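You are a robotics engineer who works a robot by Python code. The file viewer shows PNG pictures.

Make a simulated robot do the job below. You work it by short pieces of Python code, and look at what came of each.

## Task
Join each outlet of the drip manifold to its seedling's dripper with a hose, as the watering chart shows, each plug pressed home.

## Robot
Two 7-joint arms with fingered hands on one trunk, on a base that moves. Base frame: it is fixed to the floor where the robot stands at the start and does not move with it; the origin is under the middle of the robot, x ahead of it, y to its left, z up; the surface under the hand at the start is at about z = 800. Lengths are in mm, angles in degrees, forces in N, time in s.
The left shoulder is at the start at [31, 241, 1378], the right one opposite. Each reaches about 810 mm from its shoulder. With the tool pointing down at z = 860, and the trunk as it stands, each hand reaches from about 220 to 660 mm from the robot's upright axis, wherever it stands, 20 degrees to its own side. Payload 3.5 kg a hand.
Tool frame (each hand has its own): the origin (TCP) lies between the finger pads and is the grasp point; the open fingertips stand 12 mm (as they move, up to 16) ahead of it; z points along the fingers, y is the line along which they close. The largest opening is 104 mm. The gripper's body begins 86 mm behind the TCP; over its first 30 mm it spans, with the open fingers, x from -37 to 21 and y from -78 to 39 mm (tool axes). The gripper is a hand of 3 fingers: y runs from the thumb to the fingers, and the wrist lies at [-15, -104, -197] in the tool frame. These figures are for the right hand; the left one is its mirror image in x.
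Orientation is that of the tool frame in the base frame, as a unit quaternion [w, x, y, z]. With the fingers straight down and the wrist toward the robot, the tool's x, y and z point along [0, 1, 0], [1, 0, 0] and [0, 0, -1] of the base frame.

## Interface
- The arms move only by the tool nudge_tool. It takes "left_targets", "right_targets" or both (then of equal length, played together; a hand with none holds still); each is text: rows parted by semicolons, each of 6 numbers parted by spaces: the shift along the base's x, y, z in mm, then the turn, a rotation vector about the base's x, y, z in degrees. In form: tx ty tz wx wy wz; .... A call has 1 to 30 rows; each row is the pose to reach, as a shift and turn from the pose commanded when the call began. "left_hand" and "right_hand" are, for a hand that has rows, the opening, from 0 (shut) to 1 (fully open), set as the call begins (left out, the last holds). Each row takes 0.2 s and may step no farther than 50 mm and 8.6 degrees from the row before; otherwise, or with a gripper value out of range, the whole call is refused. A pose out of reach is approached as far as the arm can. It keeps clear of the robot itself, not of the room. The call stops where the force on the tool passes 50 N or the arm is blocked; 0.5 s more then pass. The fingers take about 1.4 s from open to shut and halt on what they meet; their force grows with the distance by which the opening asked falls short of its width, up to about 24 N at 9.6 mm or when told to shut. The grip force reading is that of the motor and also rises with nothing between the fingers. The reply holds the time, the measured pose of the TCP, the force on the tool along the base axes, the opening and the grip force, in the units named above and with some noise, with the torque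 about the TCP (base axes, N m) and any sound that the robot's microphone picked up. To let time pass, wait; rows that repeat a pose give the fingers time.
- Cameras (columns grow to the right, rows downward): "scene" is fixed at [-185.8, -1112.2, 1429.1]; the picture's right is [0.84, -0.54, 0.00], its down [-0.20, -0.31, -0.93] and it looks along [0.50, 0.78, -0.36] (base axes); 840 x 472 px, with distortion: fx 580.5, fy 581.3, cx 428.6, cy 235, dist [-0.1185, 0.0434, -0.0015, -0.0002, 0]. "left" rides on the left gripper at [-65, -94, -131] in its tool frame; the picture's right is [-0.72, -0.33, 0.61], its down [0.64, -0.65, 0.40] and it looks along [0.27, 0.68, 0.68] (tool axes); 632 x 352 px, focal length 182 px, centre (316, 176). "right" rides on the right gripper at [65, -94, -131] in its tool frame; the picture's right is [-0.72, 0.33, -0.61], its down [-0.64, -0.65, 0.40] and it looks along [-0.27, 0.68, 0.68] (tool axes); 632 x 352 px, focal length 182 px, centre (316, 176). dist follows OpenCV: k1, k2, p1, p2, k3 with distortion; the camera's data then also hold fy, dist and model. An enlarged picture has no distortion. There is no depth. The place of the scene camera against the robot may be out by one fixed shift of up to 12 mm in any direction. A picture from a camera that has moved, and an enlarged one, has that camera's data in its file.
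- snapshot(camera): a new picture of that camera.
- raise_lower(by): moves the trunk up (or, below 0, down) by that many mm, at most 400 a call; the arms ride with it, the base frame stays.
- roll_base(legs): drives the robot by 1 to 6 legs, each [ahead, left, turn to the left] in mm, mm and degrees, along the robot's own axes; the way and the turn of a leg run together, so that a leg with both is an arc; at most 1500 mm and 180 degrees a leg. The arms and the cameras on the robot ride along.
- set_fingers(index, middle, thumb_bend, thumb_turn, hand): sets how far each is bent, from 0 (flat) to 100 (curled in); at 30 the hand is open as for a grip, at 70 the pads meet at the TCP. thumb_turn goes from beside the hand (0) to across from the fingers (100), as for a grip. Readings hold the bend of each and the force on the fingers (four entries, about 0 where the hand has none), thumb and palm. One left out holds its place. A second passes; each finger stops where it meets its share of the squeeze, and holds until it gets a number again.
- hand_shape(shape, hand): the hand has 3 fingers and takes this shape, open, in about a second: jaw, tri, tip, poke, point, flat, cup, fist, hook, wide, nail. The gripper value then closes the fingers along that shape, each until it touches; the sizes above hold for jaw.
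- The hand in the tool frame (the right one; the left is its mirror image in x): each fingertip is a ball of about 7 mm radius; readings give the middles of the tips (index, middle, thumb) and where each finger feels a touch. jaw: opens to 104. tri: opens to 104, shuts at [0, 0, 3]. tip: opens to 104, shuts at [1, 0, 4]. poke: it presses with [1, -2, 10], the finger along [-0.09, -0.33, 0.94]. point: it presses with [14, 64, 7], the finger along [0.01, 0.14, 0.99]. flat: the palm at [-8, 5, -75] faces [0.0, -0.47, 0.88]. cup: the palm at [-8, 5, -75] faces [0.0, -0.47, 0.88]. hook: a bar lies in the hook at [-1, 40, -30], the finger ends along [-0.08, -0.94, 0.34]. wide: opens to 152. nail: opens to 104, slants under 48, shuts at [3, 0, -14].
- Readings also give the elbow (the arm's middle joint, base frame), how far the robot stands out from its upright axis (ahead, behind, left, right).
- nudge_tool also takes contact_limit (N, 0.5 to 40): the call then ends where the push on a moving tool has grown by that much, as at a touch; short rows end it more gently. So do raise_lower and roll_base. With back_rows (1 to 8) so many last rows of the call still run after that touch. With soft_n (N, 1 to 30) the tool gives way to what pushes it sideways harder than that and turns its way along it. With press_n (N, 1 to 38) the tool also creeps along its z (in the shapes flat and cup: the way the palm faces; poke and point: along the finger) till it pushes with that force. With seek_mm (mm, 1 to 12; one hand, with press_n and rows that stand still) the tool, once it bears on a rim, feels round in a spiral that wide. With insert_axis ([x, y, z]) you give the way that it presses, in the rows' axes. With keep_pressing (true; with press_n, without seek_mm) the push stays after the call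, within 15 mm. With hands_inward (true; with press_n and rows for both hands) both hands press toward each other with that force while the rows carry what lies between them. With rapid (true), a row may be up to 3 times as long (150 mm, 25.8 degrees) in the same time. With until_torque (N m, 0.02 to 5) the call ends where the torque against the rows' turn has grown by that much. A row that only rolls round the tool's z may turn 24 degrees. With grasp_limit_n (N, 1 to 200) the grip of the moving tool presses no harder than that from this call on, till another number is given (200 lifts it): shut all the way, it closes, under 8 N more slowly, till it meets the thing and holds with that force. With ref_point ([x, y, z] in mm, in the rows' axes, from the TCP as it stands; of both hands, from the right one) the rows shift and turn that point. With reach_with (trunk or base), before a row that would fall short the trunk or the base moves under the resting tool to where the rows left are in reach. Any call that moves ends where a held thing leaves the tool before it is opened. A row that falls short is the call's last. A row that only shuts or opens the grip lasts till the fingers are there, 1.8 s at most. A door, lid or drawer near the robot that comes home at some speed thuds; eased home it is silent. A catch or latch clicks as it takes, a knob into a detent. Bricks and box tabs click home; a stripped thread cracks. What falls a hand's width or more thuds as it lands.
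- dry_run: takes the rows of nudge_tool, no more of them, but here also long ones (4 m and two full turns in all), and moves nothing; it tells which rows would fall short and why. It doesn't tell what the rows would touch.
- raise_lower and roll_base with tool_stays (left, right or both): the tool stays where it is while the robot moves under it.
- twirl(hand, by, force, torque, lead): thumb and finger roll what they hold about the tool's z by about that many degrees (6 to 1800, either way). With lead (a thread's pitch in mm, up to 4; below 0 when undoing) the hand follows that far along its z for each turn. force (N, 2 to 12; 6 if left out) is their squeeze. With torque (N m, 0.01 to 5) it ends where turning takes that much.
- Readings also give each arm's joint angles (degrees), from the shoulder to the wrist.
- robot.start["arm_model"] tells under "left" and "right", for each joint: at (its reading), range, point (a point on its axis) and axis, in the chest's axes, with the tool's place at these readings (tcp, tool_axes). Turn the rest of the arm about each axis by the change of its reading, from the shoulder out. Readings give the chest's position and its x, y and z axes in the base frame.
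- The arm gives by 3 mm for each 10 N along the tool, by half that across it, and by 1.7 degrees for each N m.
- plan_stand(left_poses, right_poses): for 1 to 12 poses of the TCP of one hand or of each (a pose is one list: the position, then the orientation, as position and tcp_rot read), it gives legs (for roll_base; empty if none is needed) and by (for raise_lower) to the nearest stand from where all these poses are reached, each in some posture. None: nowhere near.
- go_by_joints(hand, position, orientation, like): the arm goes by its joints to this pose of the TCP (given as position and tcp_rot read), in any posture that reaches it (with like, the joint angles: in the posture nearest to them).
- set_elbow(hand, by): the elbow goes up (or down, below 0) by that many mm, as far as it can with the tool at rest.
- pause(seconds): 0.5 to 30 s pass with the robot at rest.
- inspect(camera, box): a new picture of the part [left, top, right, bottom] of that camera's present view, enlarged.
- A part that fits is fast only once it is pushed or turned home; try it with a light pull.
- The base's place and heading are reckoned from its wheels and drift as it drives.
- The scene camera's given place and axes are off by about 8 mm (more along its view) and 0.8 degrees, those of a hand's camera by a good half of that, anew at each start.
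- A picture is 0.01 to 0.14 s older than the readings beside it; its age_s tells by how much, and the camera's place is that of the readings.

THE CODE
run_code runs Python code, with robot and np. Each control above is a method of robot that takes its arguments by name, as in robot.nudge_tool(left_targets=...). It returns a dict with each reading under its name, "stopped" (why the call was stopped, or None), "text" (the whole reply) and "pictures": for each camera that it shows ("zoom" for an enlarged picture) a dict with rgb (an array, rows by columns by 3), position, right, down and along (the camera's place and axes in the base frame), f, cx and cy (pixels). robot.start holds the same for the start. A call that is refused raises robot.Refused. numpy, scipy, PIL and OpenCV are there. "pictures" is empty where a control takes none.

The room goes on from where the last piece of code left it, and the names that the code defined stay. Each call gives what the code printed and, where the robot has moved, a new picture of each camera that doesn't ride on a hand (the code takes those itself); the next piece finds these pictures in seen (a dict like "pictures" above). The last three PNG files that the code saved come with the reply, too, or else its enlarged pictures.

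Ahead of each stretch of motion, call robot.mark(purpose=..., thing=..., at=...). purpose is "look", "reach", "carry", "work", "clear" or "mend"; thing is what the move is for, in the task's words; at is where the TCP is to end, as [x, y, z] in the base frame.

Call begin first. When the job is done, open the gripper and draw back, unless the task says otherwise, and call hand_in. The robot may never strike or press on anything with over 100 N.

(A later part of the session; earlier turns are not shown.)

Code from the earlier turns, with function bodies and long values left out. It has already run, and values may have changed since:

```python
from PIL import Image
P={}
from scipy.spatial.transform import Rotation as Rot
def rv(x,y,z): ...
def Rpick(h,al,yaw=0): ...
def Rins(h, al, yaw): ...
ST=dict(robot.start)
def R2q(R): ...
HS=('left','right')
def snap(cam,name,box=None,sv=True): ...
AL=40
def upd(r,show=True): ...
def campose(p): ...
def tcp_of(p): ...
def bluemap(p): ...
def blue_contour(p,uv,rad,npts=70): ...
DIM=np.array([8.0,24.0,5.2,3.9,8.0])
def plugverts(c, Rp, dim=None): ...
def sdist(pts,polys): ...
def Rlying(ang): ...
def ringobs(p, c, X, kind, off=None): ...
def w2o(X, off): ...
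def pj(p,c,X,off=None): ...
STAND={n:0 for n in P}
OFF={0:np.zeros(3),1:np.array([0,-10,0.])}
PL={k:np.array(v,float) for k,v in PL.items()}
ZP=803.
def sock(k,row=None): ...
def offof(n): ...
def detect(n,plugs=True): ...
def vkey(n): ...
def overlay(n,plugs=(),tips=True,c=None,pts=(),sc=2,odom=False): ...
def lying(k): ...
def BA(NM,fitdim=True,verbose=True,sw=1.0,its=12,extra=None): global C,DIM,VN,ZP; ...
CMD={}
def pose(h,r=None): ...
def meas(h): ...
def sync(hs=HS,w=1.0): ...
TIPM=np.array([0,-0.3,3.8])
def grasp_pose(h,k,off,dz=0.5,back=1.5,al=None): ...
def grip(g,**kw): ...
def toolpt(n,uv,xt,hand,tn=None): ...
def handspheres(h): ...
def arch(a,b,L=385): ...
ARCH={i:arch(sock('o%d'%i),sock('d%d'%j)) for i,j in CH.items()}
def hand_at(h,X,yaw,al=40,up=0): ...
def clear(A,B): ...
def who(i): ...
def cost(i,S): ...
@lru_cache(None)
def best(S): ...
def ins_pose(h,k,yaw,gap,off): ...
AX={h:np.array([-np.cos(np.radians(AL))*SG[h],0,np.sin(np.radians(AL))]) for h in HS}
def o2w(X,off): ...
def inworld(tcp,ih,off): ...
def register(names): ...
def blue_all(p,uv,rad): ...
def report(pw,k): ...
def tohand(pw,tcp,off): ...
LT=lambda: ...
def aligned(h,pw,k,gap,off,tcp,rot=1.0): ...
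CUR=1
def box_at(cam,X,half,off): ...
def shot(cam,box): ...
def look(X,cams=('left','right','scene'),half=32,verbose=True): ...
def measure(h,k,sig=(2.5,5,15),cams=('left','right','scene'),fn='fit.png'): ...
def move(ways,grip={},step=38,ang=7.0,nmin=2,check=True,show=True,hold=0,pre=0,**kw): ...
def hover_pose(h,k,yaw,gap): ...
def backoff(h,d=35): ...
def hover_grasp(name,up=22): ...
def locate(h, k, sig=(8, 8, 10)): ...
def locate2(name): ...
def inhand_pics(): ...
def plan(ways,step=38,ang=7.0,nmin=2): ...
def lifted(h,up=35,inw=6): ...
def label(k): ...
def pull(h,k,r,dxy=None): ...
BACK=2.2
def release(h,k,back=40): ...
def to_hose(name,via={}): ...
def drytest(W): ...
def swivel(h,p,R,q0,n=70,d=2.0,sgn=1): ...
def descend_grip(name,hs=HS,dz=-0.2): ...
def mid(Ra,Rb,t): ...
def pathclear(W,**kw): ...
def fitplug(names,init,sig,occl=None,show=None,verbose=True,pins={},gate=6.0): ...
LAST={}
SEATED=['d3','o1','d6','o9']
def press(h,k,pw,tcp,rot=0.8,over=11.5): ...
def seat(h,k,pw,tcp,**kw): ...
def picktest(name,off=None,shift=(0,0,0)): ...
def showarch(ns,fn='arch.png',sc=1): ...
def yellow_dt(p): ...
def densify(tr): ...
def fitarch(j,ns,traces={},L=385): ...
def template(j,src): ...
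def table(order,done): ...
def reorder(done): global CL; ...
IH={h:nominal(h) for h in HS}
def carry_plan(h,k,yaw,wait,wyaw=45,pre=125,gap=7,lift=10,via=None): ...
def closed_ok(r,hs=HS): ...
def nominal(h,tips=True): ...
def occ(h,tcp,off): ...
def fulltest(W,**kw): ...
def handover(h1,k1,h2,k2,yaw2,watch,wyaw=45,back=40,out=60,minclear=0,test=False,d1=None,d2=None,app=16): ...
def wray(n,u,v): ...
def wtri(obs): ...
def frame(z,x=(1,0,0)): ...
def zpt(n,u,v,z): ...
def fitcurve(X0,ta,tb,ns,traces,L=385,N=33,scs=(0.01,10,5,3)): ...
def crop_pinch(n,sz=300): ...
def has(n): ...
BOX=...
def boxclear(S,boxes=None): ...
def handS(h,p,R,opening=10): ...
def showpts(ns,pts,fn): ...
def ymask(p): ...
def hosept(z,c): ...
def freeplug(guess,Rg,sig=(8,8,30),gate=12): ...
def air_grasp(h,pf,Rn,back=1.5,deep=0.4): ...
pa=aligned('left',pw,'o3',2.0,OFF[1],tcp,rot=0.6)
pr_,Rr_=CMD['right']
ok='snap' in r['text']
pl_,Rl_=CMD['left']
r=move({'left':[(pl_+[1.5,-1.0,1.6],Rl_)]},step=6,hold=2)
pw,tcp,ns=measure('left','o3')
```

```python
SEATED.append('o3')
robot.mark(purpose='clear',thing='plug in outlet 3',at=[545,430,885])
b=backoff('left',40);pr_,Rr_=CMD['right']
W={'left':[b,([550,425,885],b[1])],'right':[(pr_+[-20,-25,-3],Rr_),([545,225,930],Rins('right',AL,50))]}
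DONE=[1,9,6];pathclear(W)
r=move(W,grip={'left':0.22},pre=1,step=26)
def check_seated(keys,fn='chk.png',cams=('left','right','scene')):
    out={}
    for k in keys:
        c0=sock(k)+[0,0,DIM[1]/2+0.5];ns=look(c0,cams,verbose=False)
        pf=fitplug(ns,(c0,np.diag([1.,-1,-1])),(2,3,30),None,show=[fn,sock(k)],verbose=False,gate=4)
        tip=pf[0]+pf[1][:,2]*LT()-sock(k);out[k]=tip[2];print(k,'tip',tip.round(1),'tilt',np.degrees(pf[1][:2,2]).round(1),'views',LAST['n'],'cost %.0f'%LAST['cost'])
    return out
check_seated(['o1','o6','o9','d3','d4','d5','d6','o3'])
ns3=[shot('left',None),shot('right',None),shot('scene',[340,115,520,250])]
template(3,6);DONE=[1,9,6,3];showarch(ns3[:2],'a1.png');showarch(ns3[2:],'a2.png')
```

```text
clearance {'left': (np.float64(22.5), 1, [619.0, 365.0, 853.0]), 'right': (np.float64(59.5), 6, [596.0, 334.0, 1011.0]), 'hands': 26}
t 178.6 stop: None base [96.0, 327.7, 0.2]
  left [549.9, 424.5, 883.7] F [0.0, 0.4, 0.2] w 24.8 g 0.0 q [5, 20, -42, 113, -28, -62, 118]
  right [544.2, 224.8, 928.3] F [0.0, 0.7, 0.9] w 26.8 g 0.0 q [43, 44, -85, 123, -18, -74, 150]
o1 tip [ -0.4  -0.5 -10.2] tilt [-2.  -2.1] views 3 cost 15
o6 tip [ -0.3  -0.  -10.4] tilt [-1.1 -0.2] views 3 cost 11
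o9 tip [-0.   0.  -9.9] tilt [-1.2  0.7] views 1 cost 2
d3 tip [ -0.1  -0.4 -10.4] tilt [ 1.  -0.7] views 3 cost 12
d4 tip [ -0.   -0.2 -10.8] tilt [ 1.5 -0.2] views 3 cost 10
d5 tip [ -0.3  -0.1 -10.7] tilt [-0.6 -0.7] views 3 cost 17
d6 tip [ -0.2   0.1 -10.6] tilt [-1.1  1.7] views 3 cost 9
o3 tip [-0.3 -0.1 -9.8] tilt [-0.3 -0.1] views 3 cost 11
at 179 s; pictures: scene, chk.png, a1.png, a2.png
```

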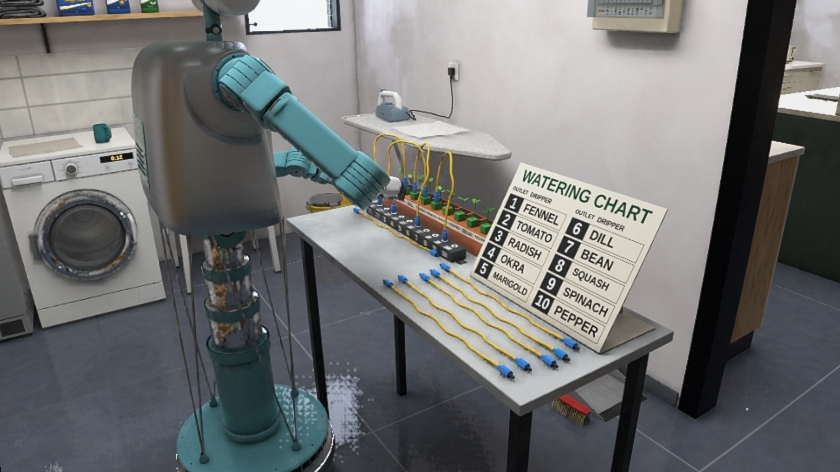

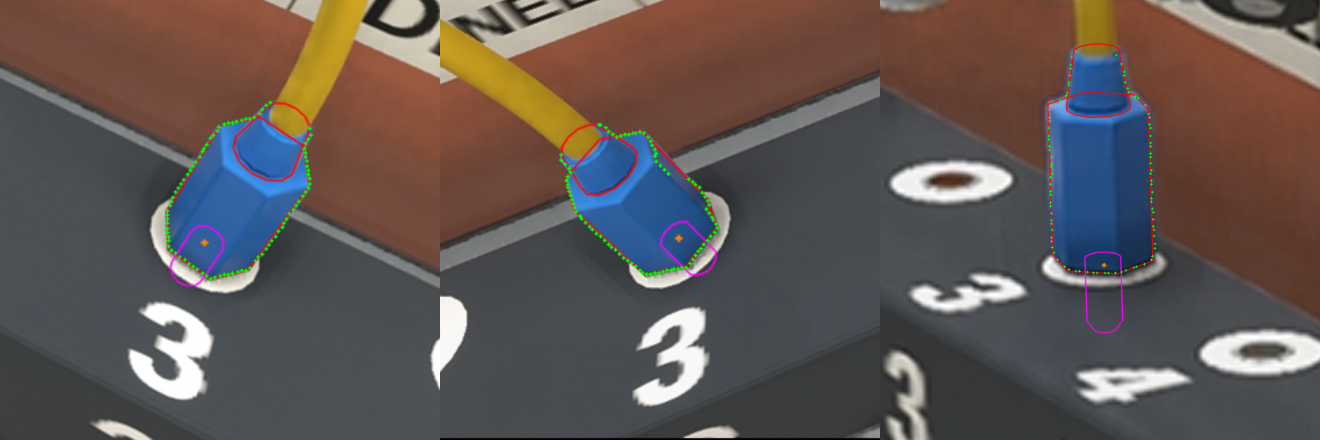

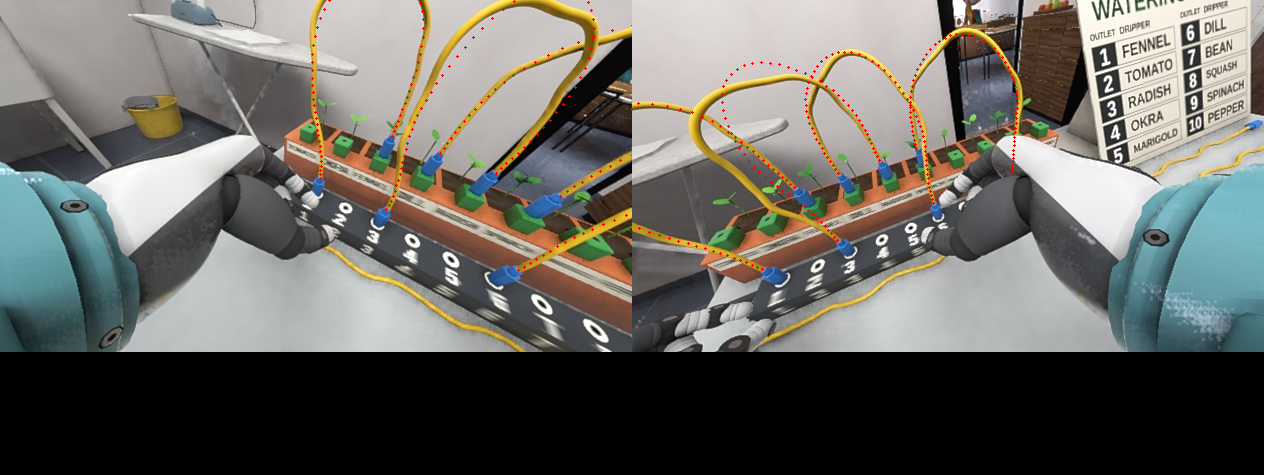

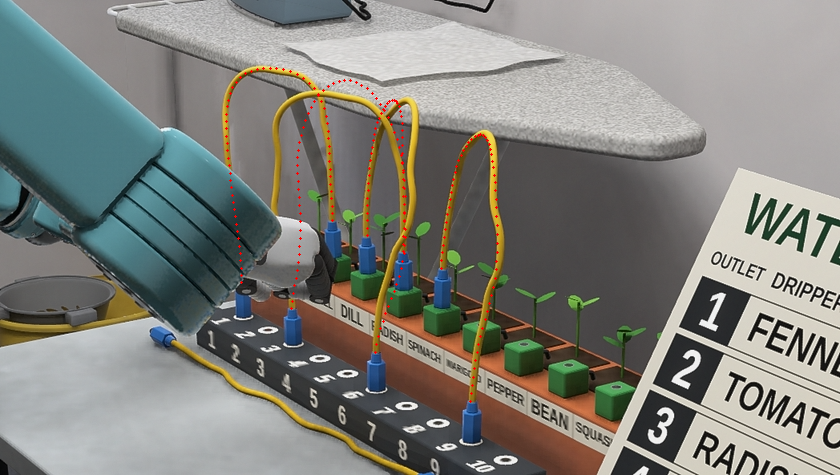

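```python
sn=ns3[2]
fitarch(3,ns3,{sn:[(291,300),(283,250),(275,205),(277,160),(278,120),(293,98),(320,93),(360,99),(385,120),(399,160),(405,210),(404,248)]})
fitarch(6,ns3,{sn:[(377,350),(381,305),(397,262),(411,228),(411,170),(415,120),(407,100),(388,112),(372,155),(367,200),(366,236)]})
showarch(ns3[:2],'a1.png');showarch(ns3[2:],'a2.png')
for h in HS:
  for y in range(-20,100,10):
    S=hand_at(h,sock('d2'),y,up=4);S2=hand_at(h,sock('d2'),y,up=20)
    print(h,y,[round(min(clear(S,ARCH[j]),clear(S2,ARCH[j]))) for j in (1,3)],'seedl',round(boxclear(S,BOX[13:])))
n_=ns3[0]
print(PL['A5l'],PL['A5r'])
for al in (40,32):
  for yw in (0,8):
    c,Rp=lying('A5l');R=Rpick('left',al,yw);S=handS('left',c-Rp[:,2]*2+[0,0,0.5]-R@TIPM,R,22);print(al,yw,round(boxclear(S,BOX[:1]),1),round(clear(S,ARCH[1]),1))
snap('left','lv',[250,180,420,300]);snap('scene','sv',[340,195,400,235])
```

```text
3 47.6 [[623, 365, 863], [622, 371, 900], [621, 381, 935], [624, 388, 971], [628, 390, 1008], [636, 378, 1041], [654, 349, 1052], [673, 318, 1047], [685, 295, 1022], [688, 285, 986], [686, 280, 950]]
6 41.0 [[623, 227, 863], [628, 226, 899], [638, 219, 934], [648, 212, 968], [654, 218, 1004], [666, 232, 1036], [680, 259, 1054], [686, 294, 1046], [686, 319, 1020], [686, 333, 986], [684, 337, 950]]
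left -20 [-3, -17] seedl 10
left -10 [-8, -10] seedl 12
left 0 [-12, -1] seedl 14
left 10 [-11, 7] seedl 12
left 20 [-16, 18] seedl 10
left 30 [-14, 30] seedl 8
left 40 [-10, 44] seedl 6
left 50 [-5, 58] seedl 5
left 60 [-14, 67] seedl 4
left 70 [-13, 72] seedl -4
left 80 [-5, 76] seedl -10
left 90 [3, 78] seedl -10
right -20 [-6, 41] seedl 10
right -10 [-14, 32] seedl 12
right 0 [-15, 21] seedl 14
right 10 [-11, 10] seedl 12
right 20 [-6, -2] seedl 10
right 30 [1, -14] seedl 8
right 40 [0, -18] seedl 6
right 50 [-6, -16] seedl 5
right 60 [-11, -17] seedl 4
right 70 [-6, -9] seedl -4
right 80 [-4, -2] seedl -10
right 90 [0, 7] seedl -10
[564.95526614 507.62519605  90.88193508] [580.61466189  74.59575315 -87.63145424]
40 0 -9.0 10.1
40 8 -9.0 3.8
32 0 -8.0 11.5
32 8 -8.1 7.9
at 179 s; pictures: a2.png, lv.png, sv.png
```

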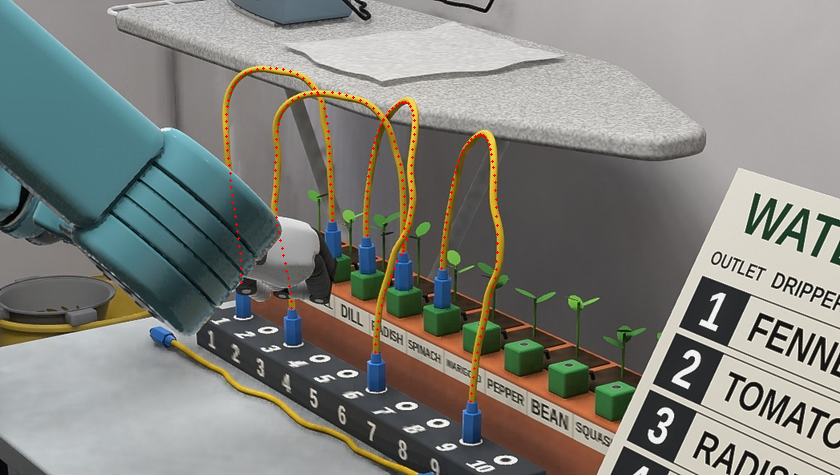

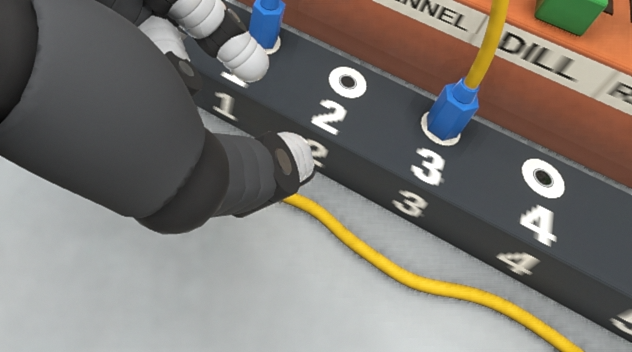

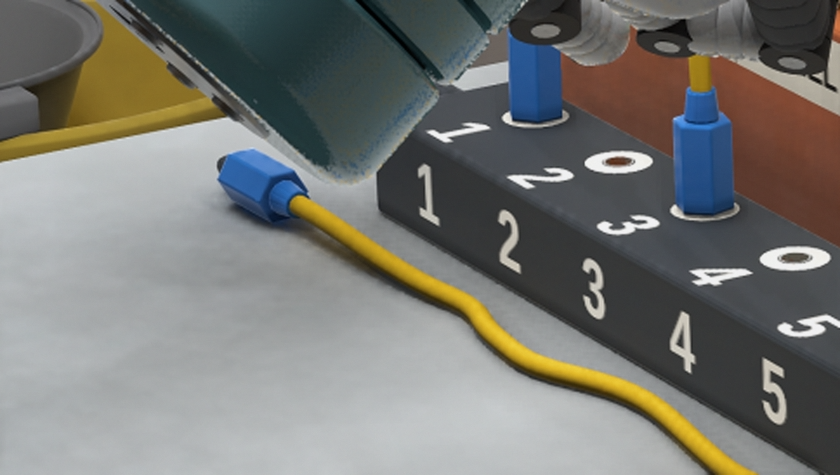

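```python
P['sv']['cam']='scene';STAND['sv']=1;register(['sv']);STAND['lv']=1;register(['lv'])
print('corner bottom',zpt('sv',379,210,802.3),'front bottom',zpt('sv',700,415,802.3),zpt('lv',440,255,802.3),zpt('lv',560,320,802.3))
print('top edge',zpt('sv',378,146,830.9),zpt('sv',700,305,830.9),zpt('lv',420,190,830.9))
sn=ns3[2]
print('hose',[zpt(sn,u,v,804.8)[:2].round().tolist() for u,v in [(175,343),(200,358),(228,380),(245,394),(280,406),(305,426),(325,437),(352,442),(380,460),(412,472)]])
print([zpt('lv',u,v,804.8)[:2].round().tolist() for u,v in [(290,198),(350,236),(410,281),(490,299),(570,350)]])
```

```text
corner bottom [589.5 486.8 802.3] front bottom [584.2 301.3 802.3] [582.9 345.2 802.3] [583.4 294.8 802.3]
top edge [576.5 459.  830.9] [585.9 302.4 830.9] [587.8 365.9 830.9]
hose [[570.0, 494.0], [571.0, 444.0], [564.0, 379.0], [560.0, 340.0], [571.0, 298.0], [565.0, 246.0], [566.0, 216.0], [579.0, 194.0], [577.0, 149.0], [585.0, 114.0]]
[[570.0, 412.0], [569.0, 383.0], [565.0, 355.0], [575.0, 323.0], [573.0, 292.0]]
at 179 s; pictures: none, as the robot has not moved
```

```python
BOX[0]=(np.array([587,12,790.]),np.array([636,487,831.]))
r=upd(robot.set_elbow(hand='right',by=-85),False);print(r['right_elbow'],r['right_joint angles'])
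sync(w=0.6)
g=grasp_pose('left','A5l',OFF[CUR],back=0.5,al=8)
print('box clearance',boxclear(handS('left',o2w(g[0],OFF[1])[0],g[1],23),BOX[:1]))
robot.mark(purpose='reach',thing='left plug of the hose by the manifold',at=g[0].round().tolist())
W={'left':[([545,485,875],mid(CMD['left'][1],g[1],0.7)),(g[0]+[-3,0,45],g[1]),(g[0]+[0,0,24],g[1])],
   'right':[([530,170,905],mid(CMD['right'][1],Rpick('right',25,12),0.6)),([535,140,885],Rpick('right',25,12)),([538,135,875],Rpick('right',25,12))]}
pathclear(W)
r=move(W,grip={'left':0.23,'right':0.24})
Image.fromarray(locate('left','A5l')).save('loc.png');snap('scene','sv',[335,185,415,240])
```

```text
[182.2, -47.4, 1008.4] [8.5, 30.4, -44.1, 122.8, -20.4, -63.2, 117.3]
box clearance 4.168566428661631
 clearance {'left': (np.float64(21.5), 1, [564.0, 501.0, 837.0]), 'right': (np.float64(64.0), 6, [544.0, 224.0, 928.0]), 'hands': 122}
t 183.5 stop: None base [96.0, 327.7, 0.2]
  left [562.6, 499.3, 836.3] F [0.5, 0.0, 0.4] w 25.0 g 0.0 q [34, 31, -60, 102, 6, -77, 58]
  right [538.8, 133.3, 876.5] F [0.5, -0.7, 0.1] w 25.8 g 0.1 q [39, 37, -68, 114, 2, -88, 47]
 locate A5l [566.  508.3  91.7] d [1.  0.7 0.8] cost 7.1
at 184 s; pictures: scene, loc.png, sv.png
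```

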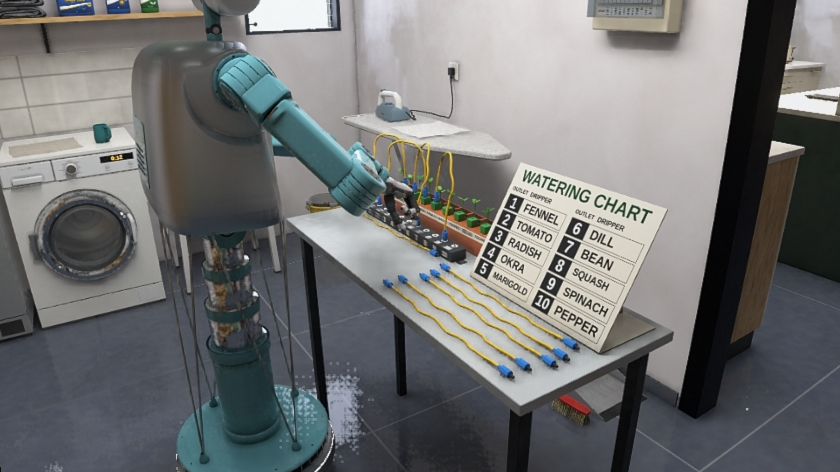

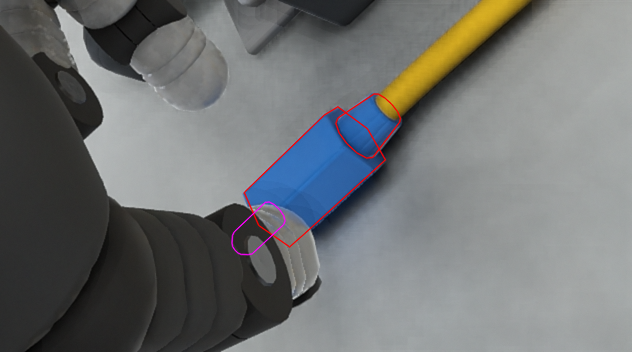

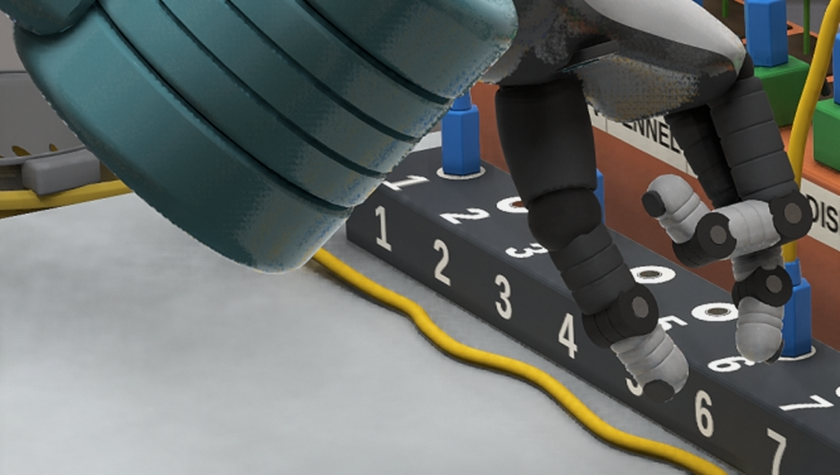

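```python
def descend_grip(name,hs=HS,dz=0.0,al=None,back=None,limit=12,rows=4):
    G={}
    for h in hs:
        g=grasp_pose(h,name+h[0],OFF[CUR],dz=dz,back=BACK if back is None else back,al=al)
        e=0.5*((meas(h)[0]-CMD[h][0])+(np.array(ST[h+'_position'])-CMD[h][0]))
        G[h]=(g[0]-0.7*e,g[1])
    r=move({h:[(G[h][0]+[0,0,8],G[h][1]),G[h]] if CMD[h][0][2]-G[h][0][2]>10 else [G[h]] for h in hs},step=9,ang=3,show=False)
    print(' down',[(h,r[h+'_position'],r[h+'_wrist_force'],r[h+'_finger forces'][0],r[h+'_finger forces'][4]) for h in hs])
    a={}
    for h in hs: a[h+'_targets']='; '.join(['0 0 0 0 0 0']*rows);a[h+'_hand']=0
    r=upd(robot.nudge_tool(**a,grasp_limit_n=limit),False)
    ok=closed_ok(r,hs)
    if not ok: r=upd(robot.pause(seconds=0.5),False);ok=closed_ok(r,hs)
    for h in hs: IH[h]=nominal(h)
    return ok
ok=descend_grip('A5',['left'],al=8,back=0.5);assert ok
n1=shot('left',[275,175,380,245])
pl_,Rl_=CMD['left'];Re=rv(0,0,16)@Rl_;pe=np.array([412,546,pl_[2]])
robot.mark(purpose='work',thing='draw the hose away from the manifold',at=pe.round().tolist())
r=move({'left':[(pl_+[-8,0,6],Rl_),(np.array([470,515,pl_[2]+6]),mid(Rl_,Re,0.8)),(pe+[0,0,4],Re)]},step=22)
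closed_ok(r,['left']);print(r['left_gripper_force'])
n2=shot('left',[275,175,380,245]);Image.fromarray(np.hstack([crop_pinch(n1),crop_pinch(n2)])).save('seq.png')
snap('right','rv');snap('scene','sv',[290,185,450,275])
```

```text
down [('left', [564.0, 499.9, 813.5], [-0.1, -0.9, 0.8], 0.1, 0.3)]
 grip [('left', 13.2, 9.7, 9.2, [-1.1, 11.9, 4.5], [0.7, -13.2, 2.2])]
t 188.4 stop: None base [96.0, 327.7, 0.2]
  left [410.5, 546.6, 815.5] F [-0.1, 0.1, -1.1] w 12.7 g 11.9 q [13, 42, -61, 124, -11, -92, 80]
  right [538.5, 133.6, 876.6] F [-0.2, 0.5, -0.6] w 25.8 g 0.1 q [39, 37, -68, 114, 2, -88, 47]
 grip [('left', 12.7, 9.2, 9.4, [-1.1, 11.9, 4.5], [0.7, -13.2, 2.2])]
11.9
at 189 s; pictures: scene, seq.png, rv.png, sv.png
```

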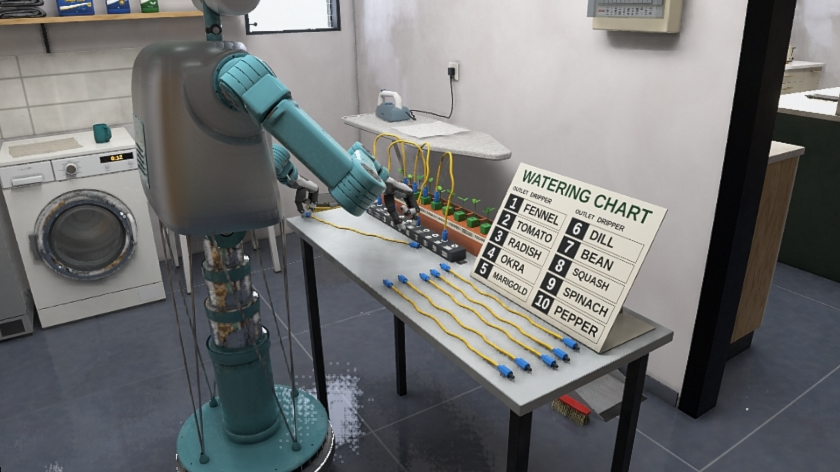

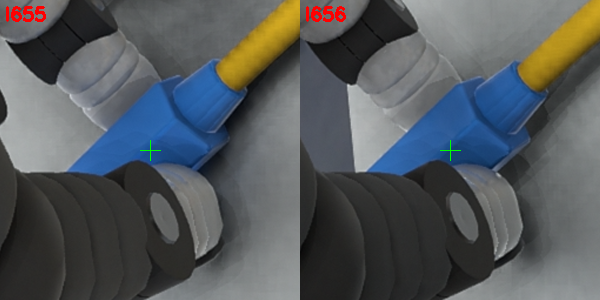

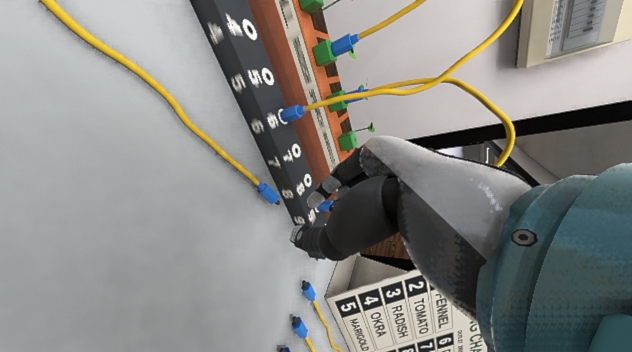

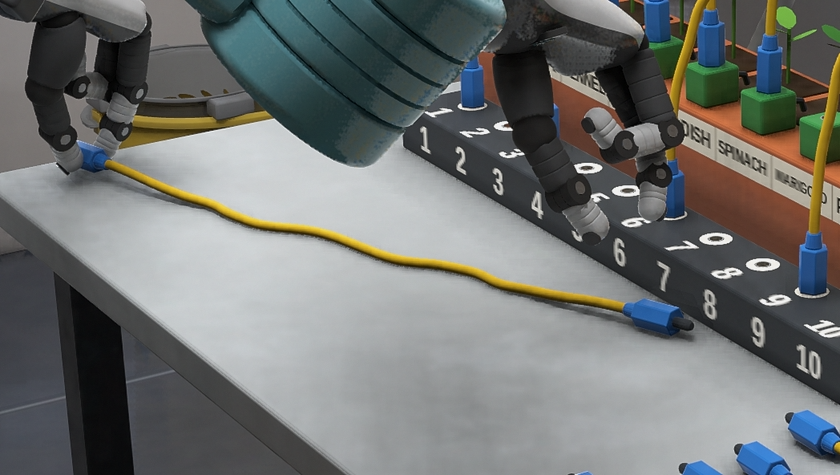

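```python
P['sv']['cam']='scene';STAND['sv']=1
c=zpt('sv',657,317,ZP);t=zpt('sv',688,324,ZP);PL['A5r']=np.array([c[0],c[1],np.degrees(np.arctan2(t[1]-c[1],t[0]-c[0]))]);print(PL['A5r'])
Image.fromarray(locate('right','A5r')).save('loc.png')
g=grasp_pose('right','A5r',OFF[CUR],back=BACK)
for op in (22,25): print('box clearance',boxclear(handS('right',o2w(g[0],OFF[1])[0],g[1],op),BOX[:1]),clear(handS('right',o2w(g[0],OFF[1])[0],g[1],op),ARCH[6]))
print('table left edge',zpt('sv',150,143,802.3),zpt('sv',0,172,802.3))
```

```text
[566.1        150.         -64.10114879]
 locate A5r [566.4 152.  -68.7] d [ 0.3  2.  -4.6] cost 2.7
box clearance -4.9136028572697885 31.355633619213933
box clearance -5.8201665279659665 30.72625036453053
table left edge [462.4 582.5 802.3] [365.9 584.  802.3]
at 189 s; pictures: loc.png
```

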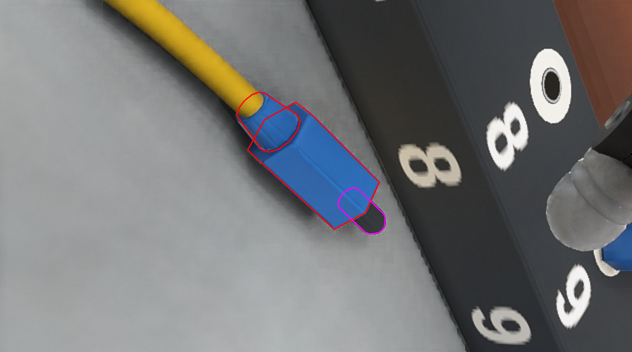

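```python
print('front edge',zpt('sv',200,352,802.3),zpt('sv',60,235,802.3))
pl_,Rl_=CMD['left'];Re=rv(0,0,5)@Rl_
PL['A5l']=np.array([385,567,112.]);g=grasp_pose('left','A5l',OFF[CUR],back=BACK);gr=grasp_pose('right','A5r',OFF[CUR],back=BACK)
pe=w2o(np.array([385,567,0.]),OFF[1])[0];pe[2]=pl_[2]-3.2
print(fulltest({'left':[(pe+[0,0,3],Re),(pe,Re),g],'right':[CMD['right'],CMD['right'],(gr[0]+[-9,20,22],gr[1])]}))
print(swivel('left',g[0],g[1],[4,22,-60,117,-42,-102,37],n=1)[0][0].round())
```

```text
front edge [353.1 256.6 802.3] [356.2 460.9 802.3]
every row is in reach
[   3.   15.  -50.  107.  -43. -111.   47.]
at 189 s; pictures: scene
```

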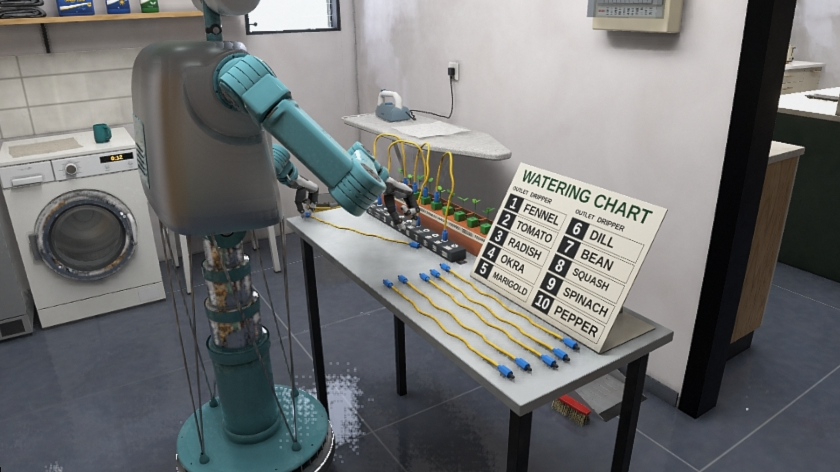

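```python
r=move({'left':[(pe+[0,0,3.2],Rl_),(pe+[0,0,0.6],Rl_)]},step=14,show=False);print(r['left_position'],r['left_wrist_force'])
r=upd(robot.nudge_tool(left_targets='0 0 0 0 0 0; 0 0 0 0 0 0',left_hand=0.24),False)
PL['A5l']=np.array([385,567,108.]);PL['A5r']+=[-9,21,2]
Image.fromarray(np.hstack([locate('left','A5l'),locate('right','A5r')])).save('loc0.png')
gl=grasp_pose('left','A5l',OFF[CUR],back=BACK);gr=grasp_pose('right','A5r',OFF[CUR],back=BACK)
print('box clearance',boxclear(handS('right',o2w(gr[0],OFF[1])[0],gr[1],23),BOX[:1]))
robot.mark(purpose='reach',thing='plugs of the hose for outlet 4',at=gr[0].round().tolist())
W={'left':[(CMD['left'][0]+[0,0,6],mid(CMD['left'][1],gl[1],0.2)),(gl[0]+[0,0,9],gl[1])],'right':[(gr[0]+[-8,0,45],mid(CMD['right'][1],gr[1],0.6)),(gr[0]+[-2,0,24],gr[1])]}
pathclear(W);r=move(W,step=20,ang=6)
locate2('A5')
```

```text
[382.9, 562.1, 814.2] [-0.1, -0.7, 0.3]
 locate A5l [384.  570.3 108.8] d [-1.   3.3  0.8] cost 7.7
 locate A5r [557.6 174.5 -65.1] d [0.2 1.5 1.6] cost 2.2
box clearance 5.111207964400354
 clearance {'left': (np.float64(180.4), 1, [385.0, 561.0, 821.0]), 'right': (np.float64(38.7), 6, [551.0, 173.0, 836.0]), 'hands': 115}
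t 193.7 stop: None base [96.0, 327.7, 0.2]
  left [385.0, 560.0, 821.3] F [0.7, 0.0, 0.1] w 25.1 g 0.0 q [8, 20, -57, 110, -36, -115, 50]
  right [550.6, 172.0, 836.2] F [0.3, -0.4, 1.0] w 25.8 g 0.1 q [41, 28, -81, 102, -12, -85, 42]
 locate A5l [384.3 569.9 109.2] d [ 0.3 -0.4  0.4] cost 8.1
 locate A5r [556.9 173.1 -64.9] d [-0.7 -1.4  0.2] cost 7.7
left meas-cmd [ 0.4 -0.4  1.2] [ 0.4 -1.   0.2]
right meas-cmd [-1.7 -1.1  0.8] [-0.3 -1.   0.1]
at 194 s; pictures: scene, loc0.png, loc.png
```

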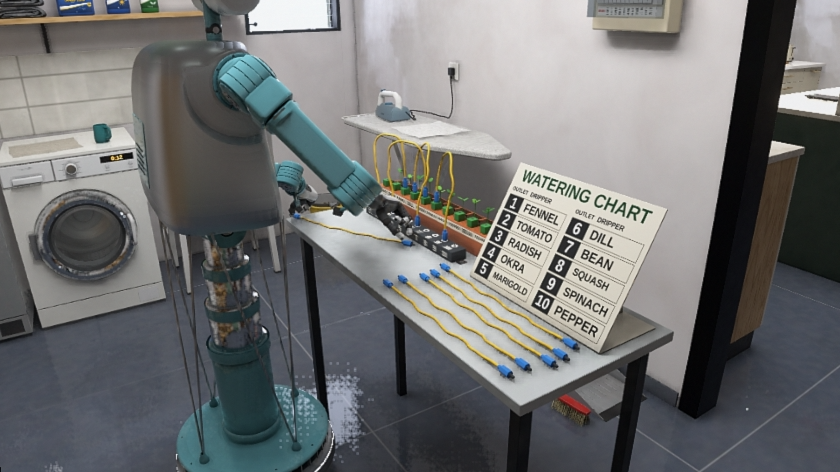

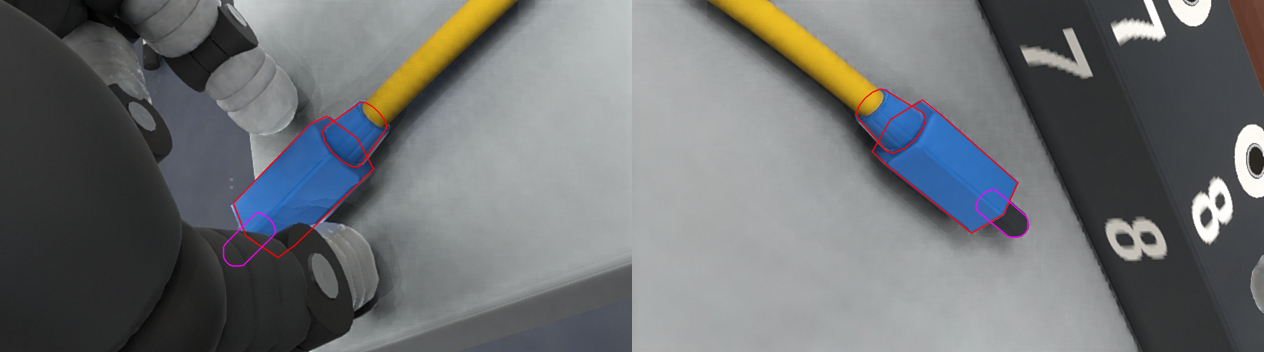

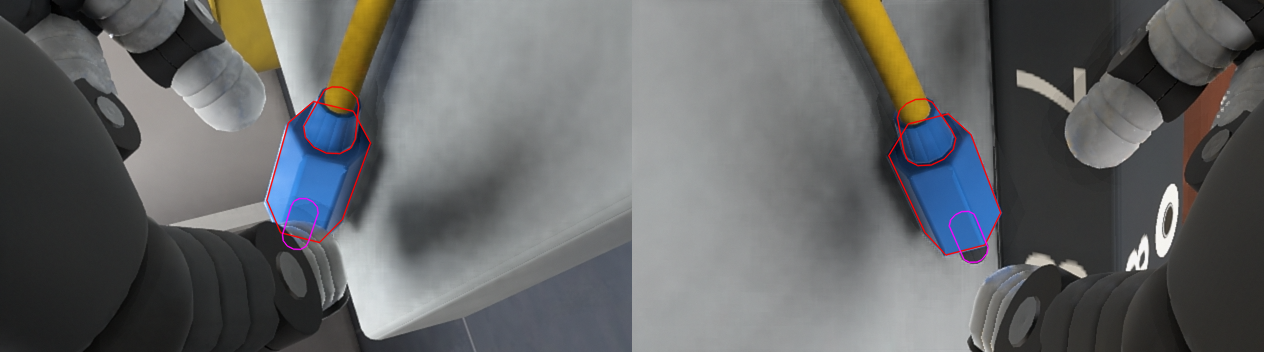

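```python
ok=descend_grip('A5');inhand_pics();print(ok)
p,R=hover_pose('left','d2',10,7);Rw=Rins('right',AL,28);wait=np.array([562,232,888.])
pl_,Rl_=CMD['left'];pr_,Rr_=CMD['right']
W={'left':[(pl_+[10,-6,22],mid(Rl_,R,0.08)),(np.array([480,495,890.]),mid(Rl_,R,0.55)),(np.array([570,p[1]-16,p[2]+8]),R),(p+[-25,-14,8],R),(p,R)],
   'right':[(pr_+[-10,5,30],Rr_),(np.array([525,190,875.]),mid(Rr_,Rw,0.55)),(wait+[-18,-10,0],Rw),(wait+[-3,0,0],Rw),(wait,Rw)]}
pathclear(W);print(fulltest(W,step=30))
```

```text
down [('left', [383.9, 559.6, 810.7], [0.1, 0.8, 1.0], 0.0, 1.2), ('right', [554.2, 171.8, 812.7], [0.2, 0.5, -1.0], 0.0, 0.0)]
 grip [('left', 11.0, 13.0, 10.4, [-0.8, 11.5, 3.2], [0.7, -14.3, 1.3]), ('right', 13.0, 9.9, 9.9, [0.9, 12.0, 2.4], [-0.9, -12.8, 2.3])]
True
 clearance {'left': (np.float64(-10.4), 1, [679.0, 449.0, 927.0]), 'right': (np.float64(34.4), 6, [552.0, 173.0, 814.0]), 'hands': 20}
every row is in reach
at 197 s; pictures: scene, ih.png
```

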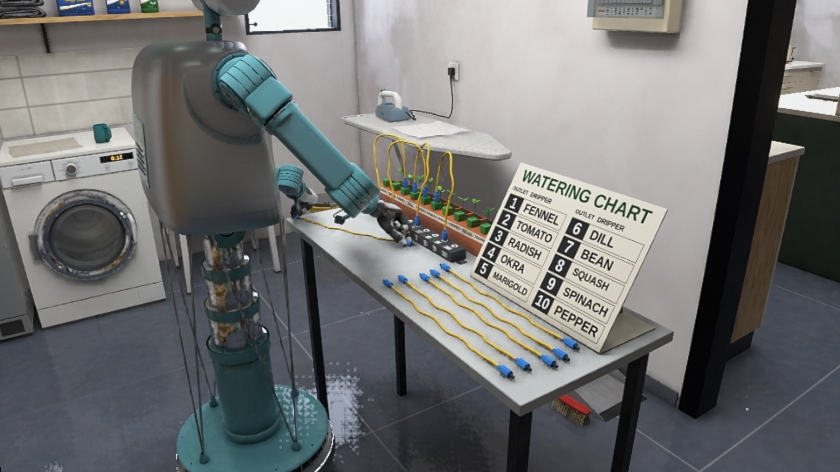

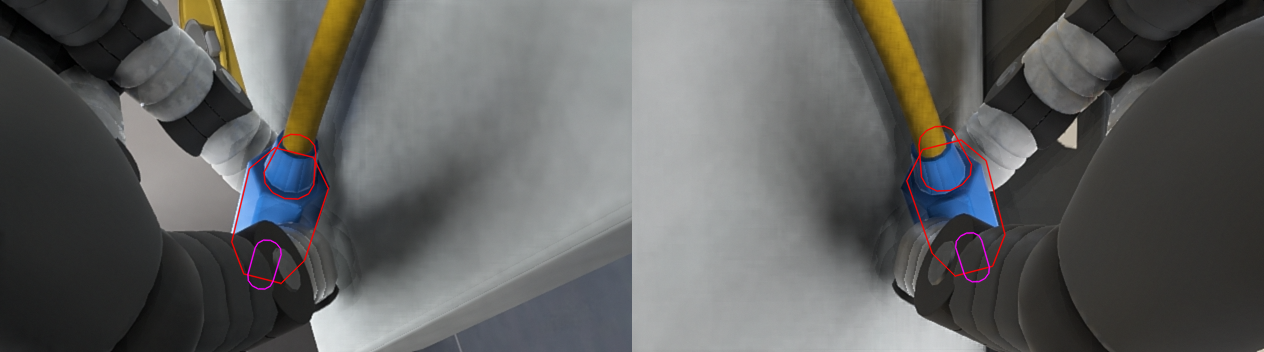

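```python
robot.mark(purpose='carry',thing='hose plug to OKRA dripper',at=p.round().tolist())
na=[shot('left',[275,175,380,245]),shot('right',[252,175,357,245])]
r=move({h:w[:3] for h,w in W.items()},step=30);closed_ok(r)
nb=[shot('left',[275,175,380,245]),shot('right',[252,175,357,245])]
Image.fromarray(np.hstack([crop_pinch(n) for n in (na[0],nb[0],na[1],nb[1])])).save('seq.png')
snap('left','lv');snap('scene','sv',[330,115,480,230])
```

```text
t 200.9 stop: stopped in row 17 (left hand): the held thing left the tool; the commanded pose is now the measured one base [96.0, 327.7, 0.2]
  left [514.3, 472.6, 907.7] F [0.4, -0.9, 0.2] w 0.4 g 0.0 q [2, 1, -38, 115, -52, -93, 96]
  right [528.9, 199.6, 881.1] F [-0.3, 0.2, 0.0] w 13.0 g 11.6 q [17, 29, -60, 117, -31, -84, 110]
  ! heard: thud
  ! stopped in row 17 (left hand): the held thing left the tool; the commanded pose is now the measured one
 grip [('left', 0.4, 0.0, 0.1, [-1.1, 5.6, 3.8], [0.0, -9.1, 2.7]), ('right', 13.0, 9.8, 9.9, [0.9, 12.0, 2.4], [-0.9, -12.8, 2.3])]
at 203 s; pictures: scene, seq.png, lv.png, sv.png
```

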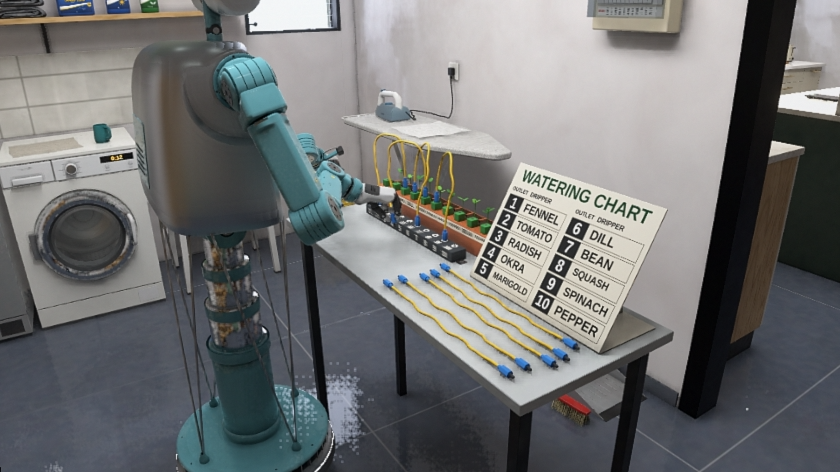

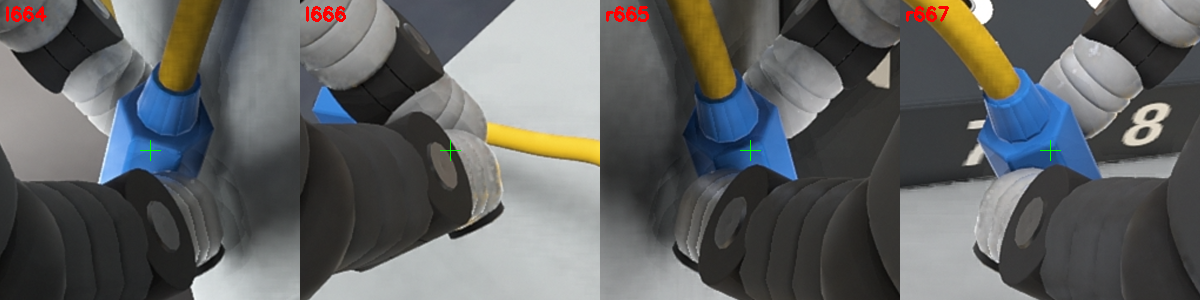

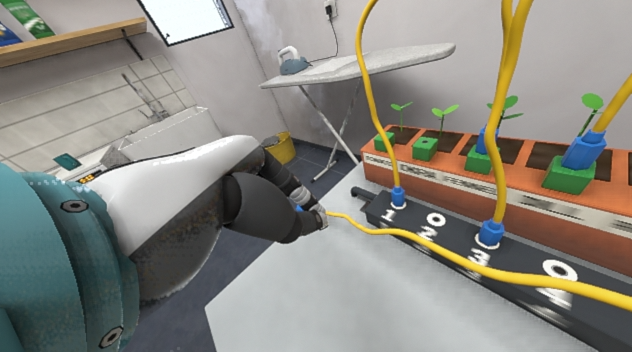

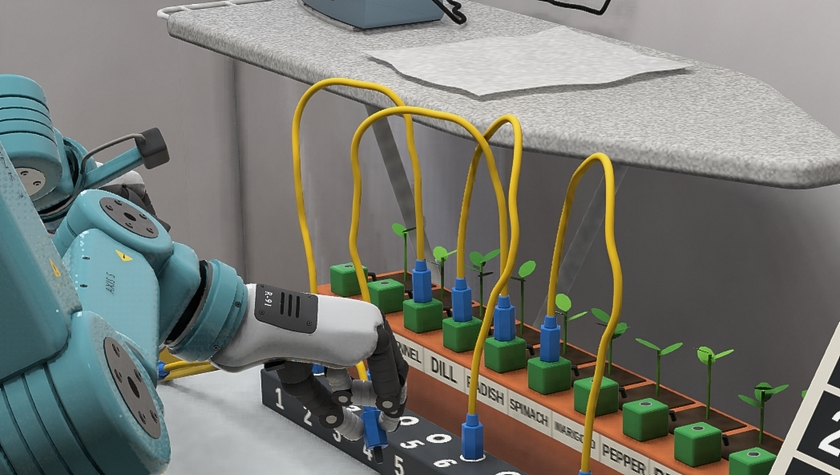

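```python
snap('left','lv',[250,160,400,250]);snap('scene','sv',[300,180,400,245])
tcp=meas('right');init=inworld(tcp,IH['right'],OFF[CUR]);ns=look(init[0]+6*init[1][:,2],('right','scene'))
pw=fitplug(ns,init,(3,10,20),occ('right',tcp,OFF[CUR]),show=['fit.png']);ih=tohand(pw,tcp,OFF[CUR]);print(ih[0].round(1),ih[1][:,2].round(3),IH['right'][0].round(1))
print(np.degrees(Rot.from_matrix(IH['right'][1].T@ih[1]).as_rotvec()).round(1),init[1][:,2].round(2),(meas('left')[1]@AX['left']).round(2))
```

```text
reg right [0.4, -0.6, 0.3, 0.2, 0.2, 0.1] 3 0.09
 reg scene [-0.0, -0.4, 0.5, -0.0, -0.0, -0.0] 5 0.11
 fit d [ 1.   0.3  1.  -4.5  4.4 -1.2] sd [0.2 0.1 0.2 1.1 0.9 3.4] cost 17.9 [('r668', 90), ('s674', 74)]
[-0.1  0.4  5.1] [-0.811  0.078  0.58 ] [-1.2 -0.4  5.4]
[-4.5  4.4 -1.2] [-0.07 -0.45 -0.89] [-0.29  0.33 -0.9 ]
at 203 s; pictures: lv.png, sv.png, fit.png
```

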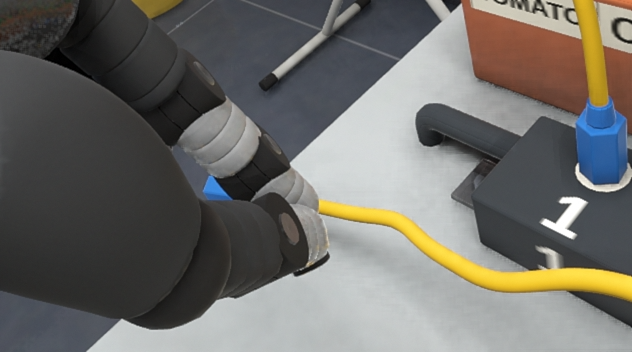

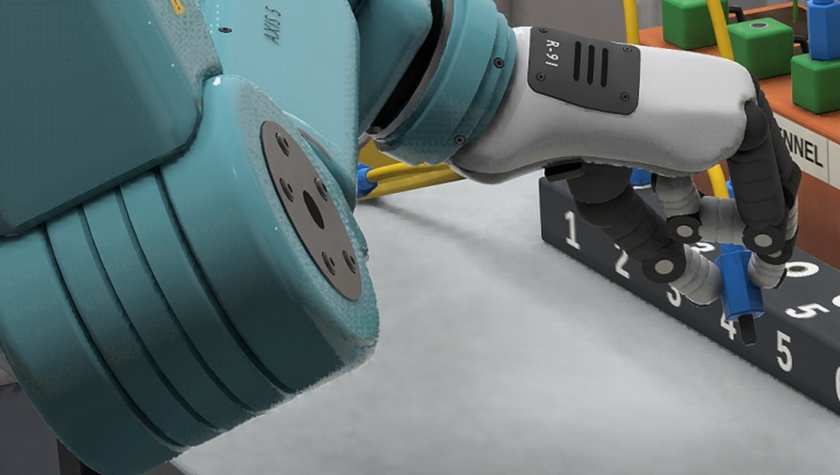

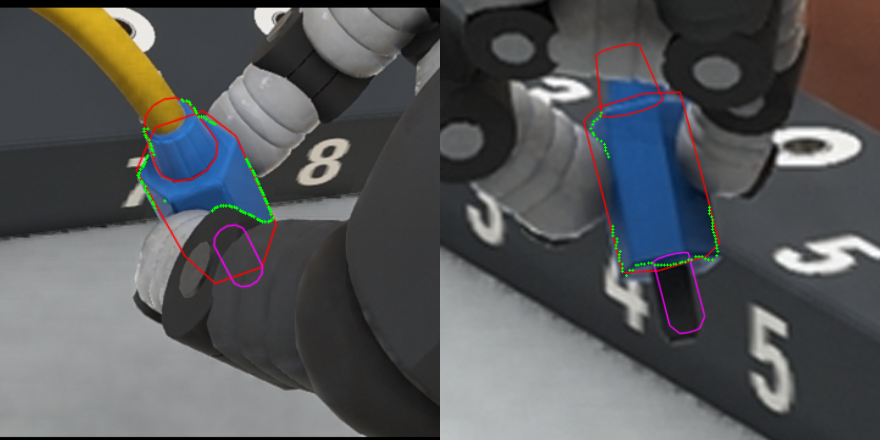

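```python
STAND['lv']=1;STAND['sv']=1;register(['lv']);register(['sv']);print(wtri([('lv',222,190),('sv',366,181)]))
IH['right']=ih
robot.mark(purpose='mend',thing='fallen left plug of the hose for outlet 4',at=[500,505,812])
Rr_=Rpick('right',AL-25,2);Rl_=Rpick('left',AL-10,0)
W={'right':[([505,100,835],Rr_)],'left':[([490,500,872],Rl_)]}
pathclear(W)
n1=shot('right',[252,175,357,245])
r=move(W,grip={'left':0.24},step=22,ang=6,grasp_limit_n=200);closed_ok(r)
n2=shot('right',[252,175,357,245]);Image.fromarray(np.hstack([crop_pinch(n1),crop_pinch(n2)])).save('seq.png')
snap('left','lv');snap('scene','sv',[290,185,450,275])
```

```text
(array([549.97363325, 595.575415  , 807.41832858]), [np.float64(4.6), np.float64(4.6)])
 clearance {'right': (np.float64(69.7), 9, [505.0, 100.0, 835.0]), 'left': (np.float64(91.6), 1, [496.0, 493.0, 881.0]), 'hands': 55}
t 206.4 stop: None base [96.0, 327.7, 0.2]
  left [488.6, 499.3, 870.2] F [-0.7, 0.3, 0.2] w 24.6 g 0.1 q [15, 15, -49, 113, -29, -101, 31]
  right [506.3, 98.0, 835.8] F [0.1, 0.2, -0.1] w 10.5 g 24.0 q [32, 45, -67, 115, 3, -80, 62]
 grip [('left', 24.6, 0.0, 0.0, [1.2, 18.6, 4.0], [0.4, -20.4, 3.2]), ('right', 10.5, 18.6, 19.2, [1.1, 11.3, 3.2], [0.3, -10.1, 2.8])]
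at 206 s; pictures: scene, seq.png, lv.png, sv.png
```

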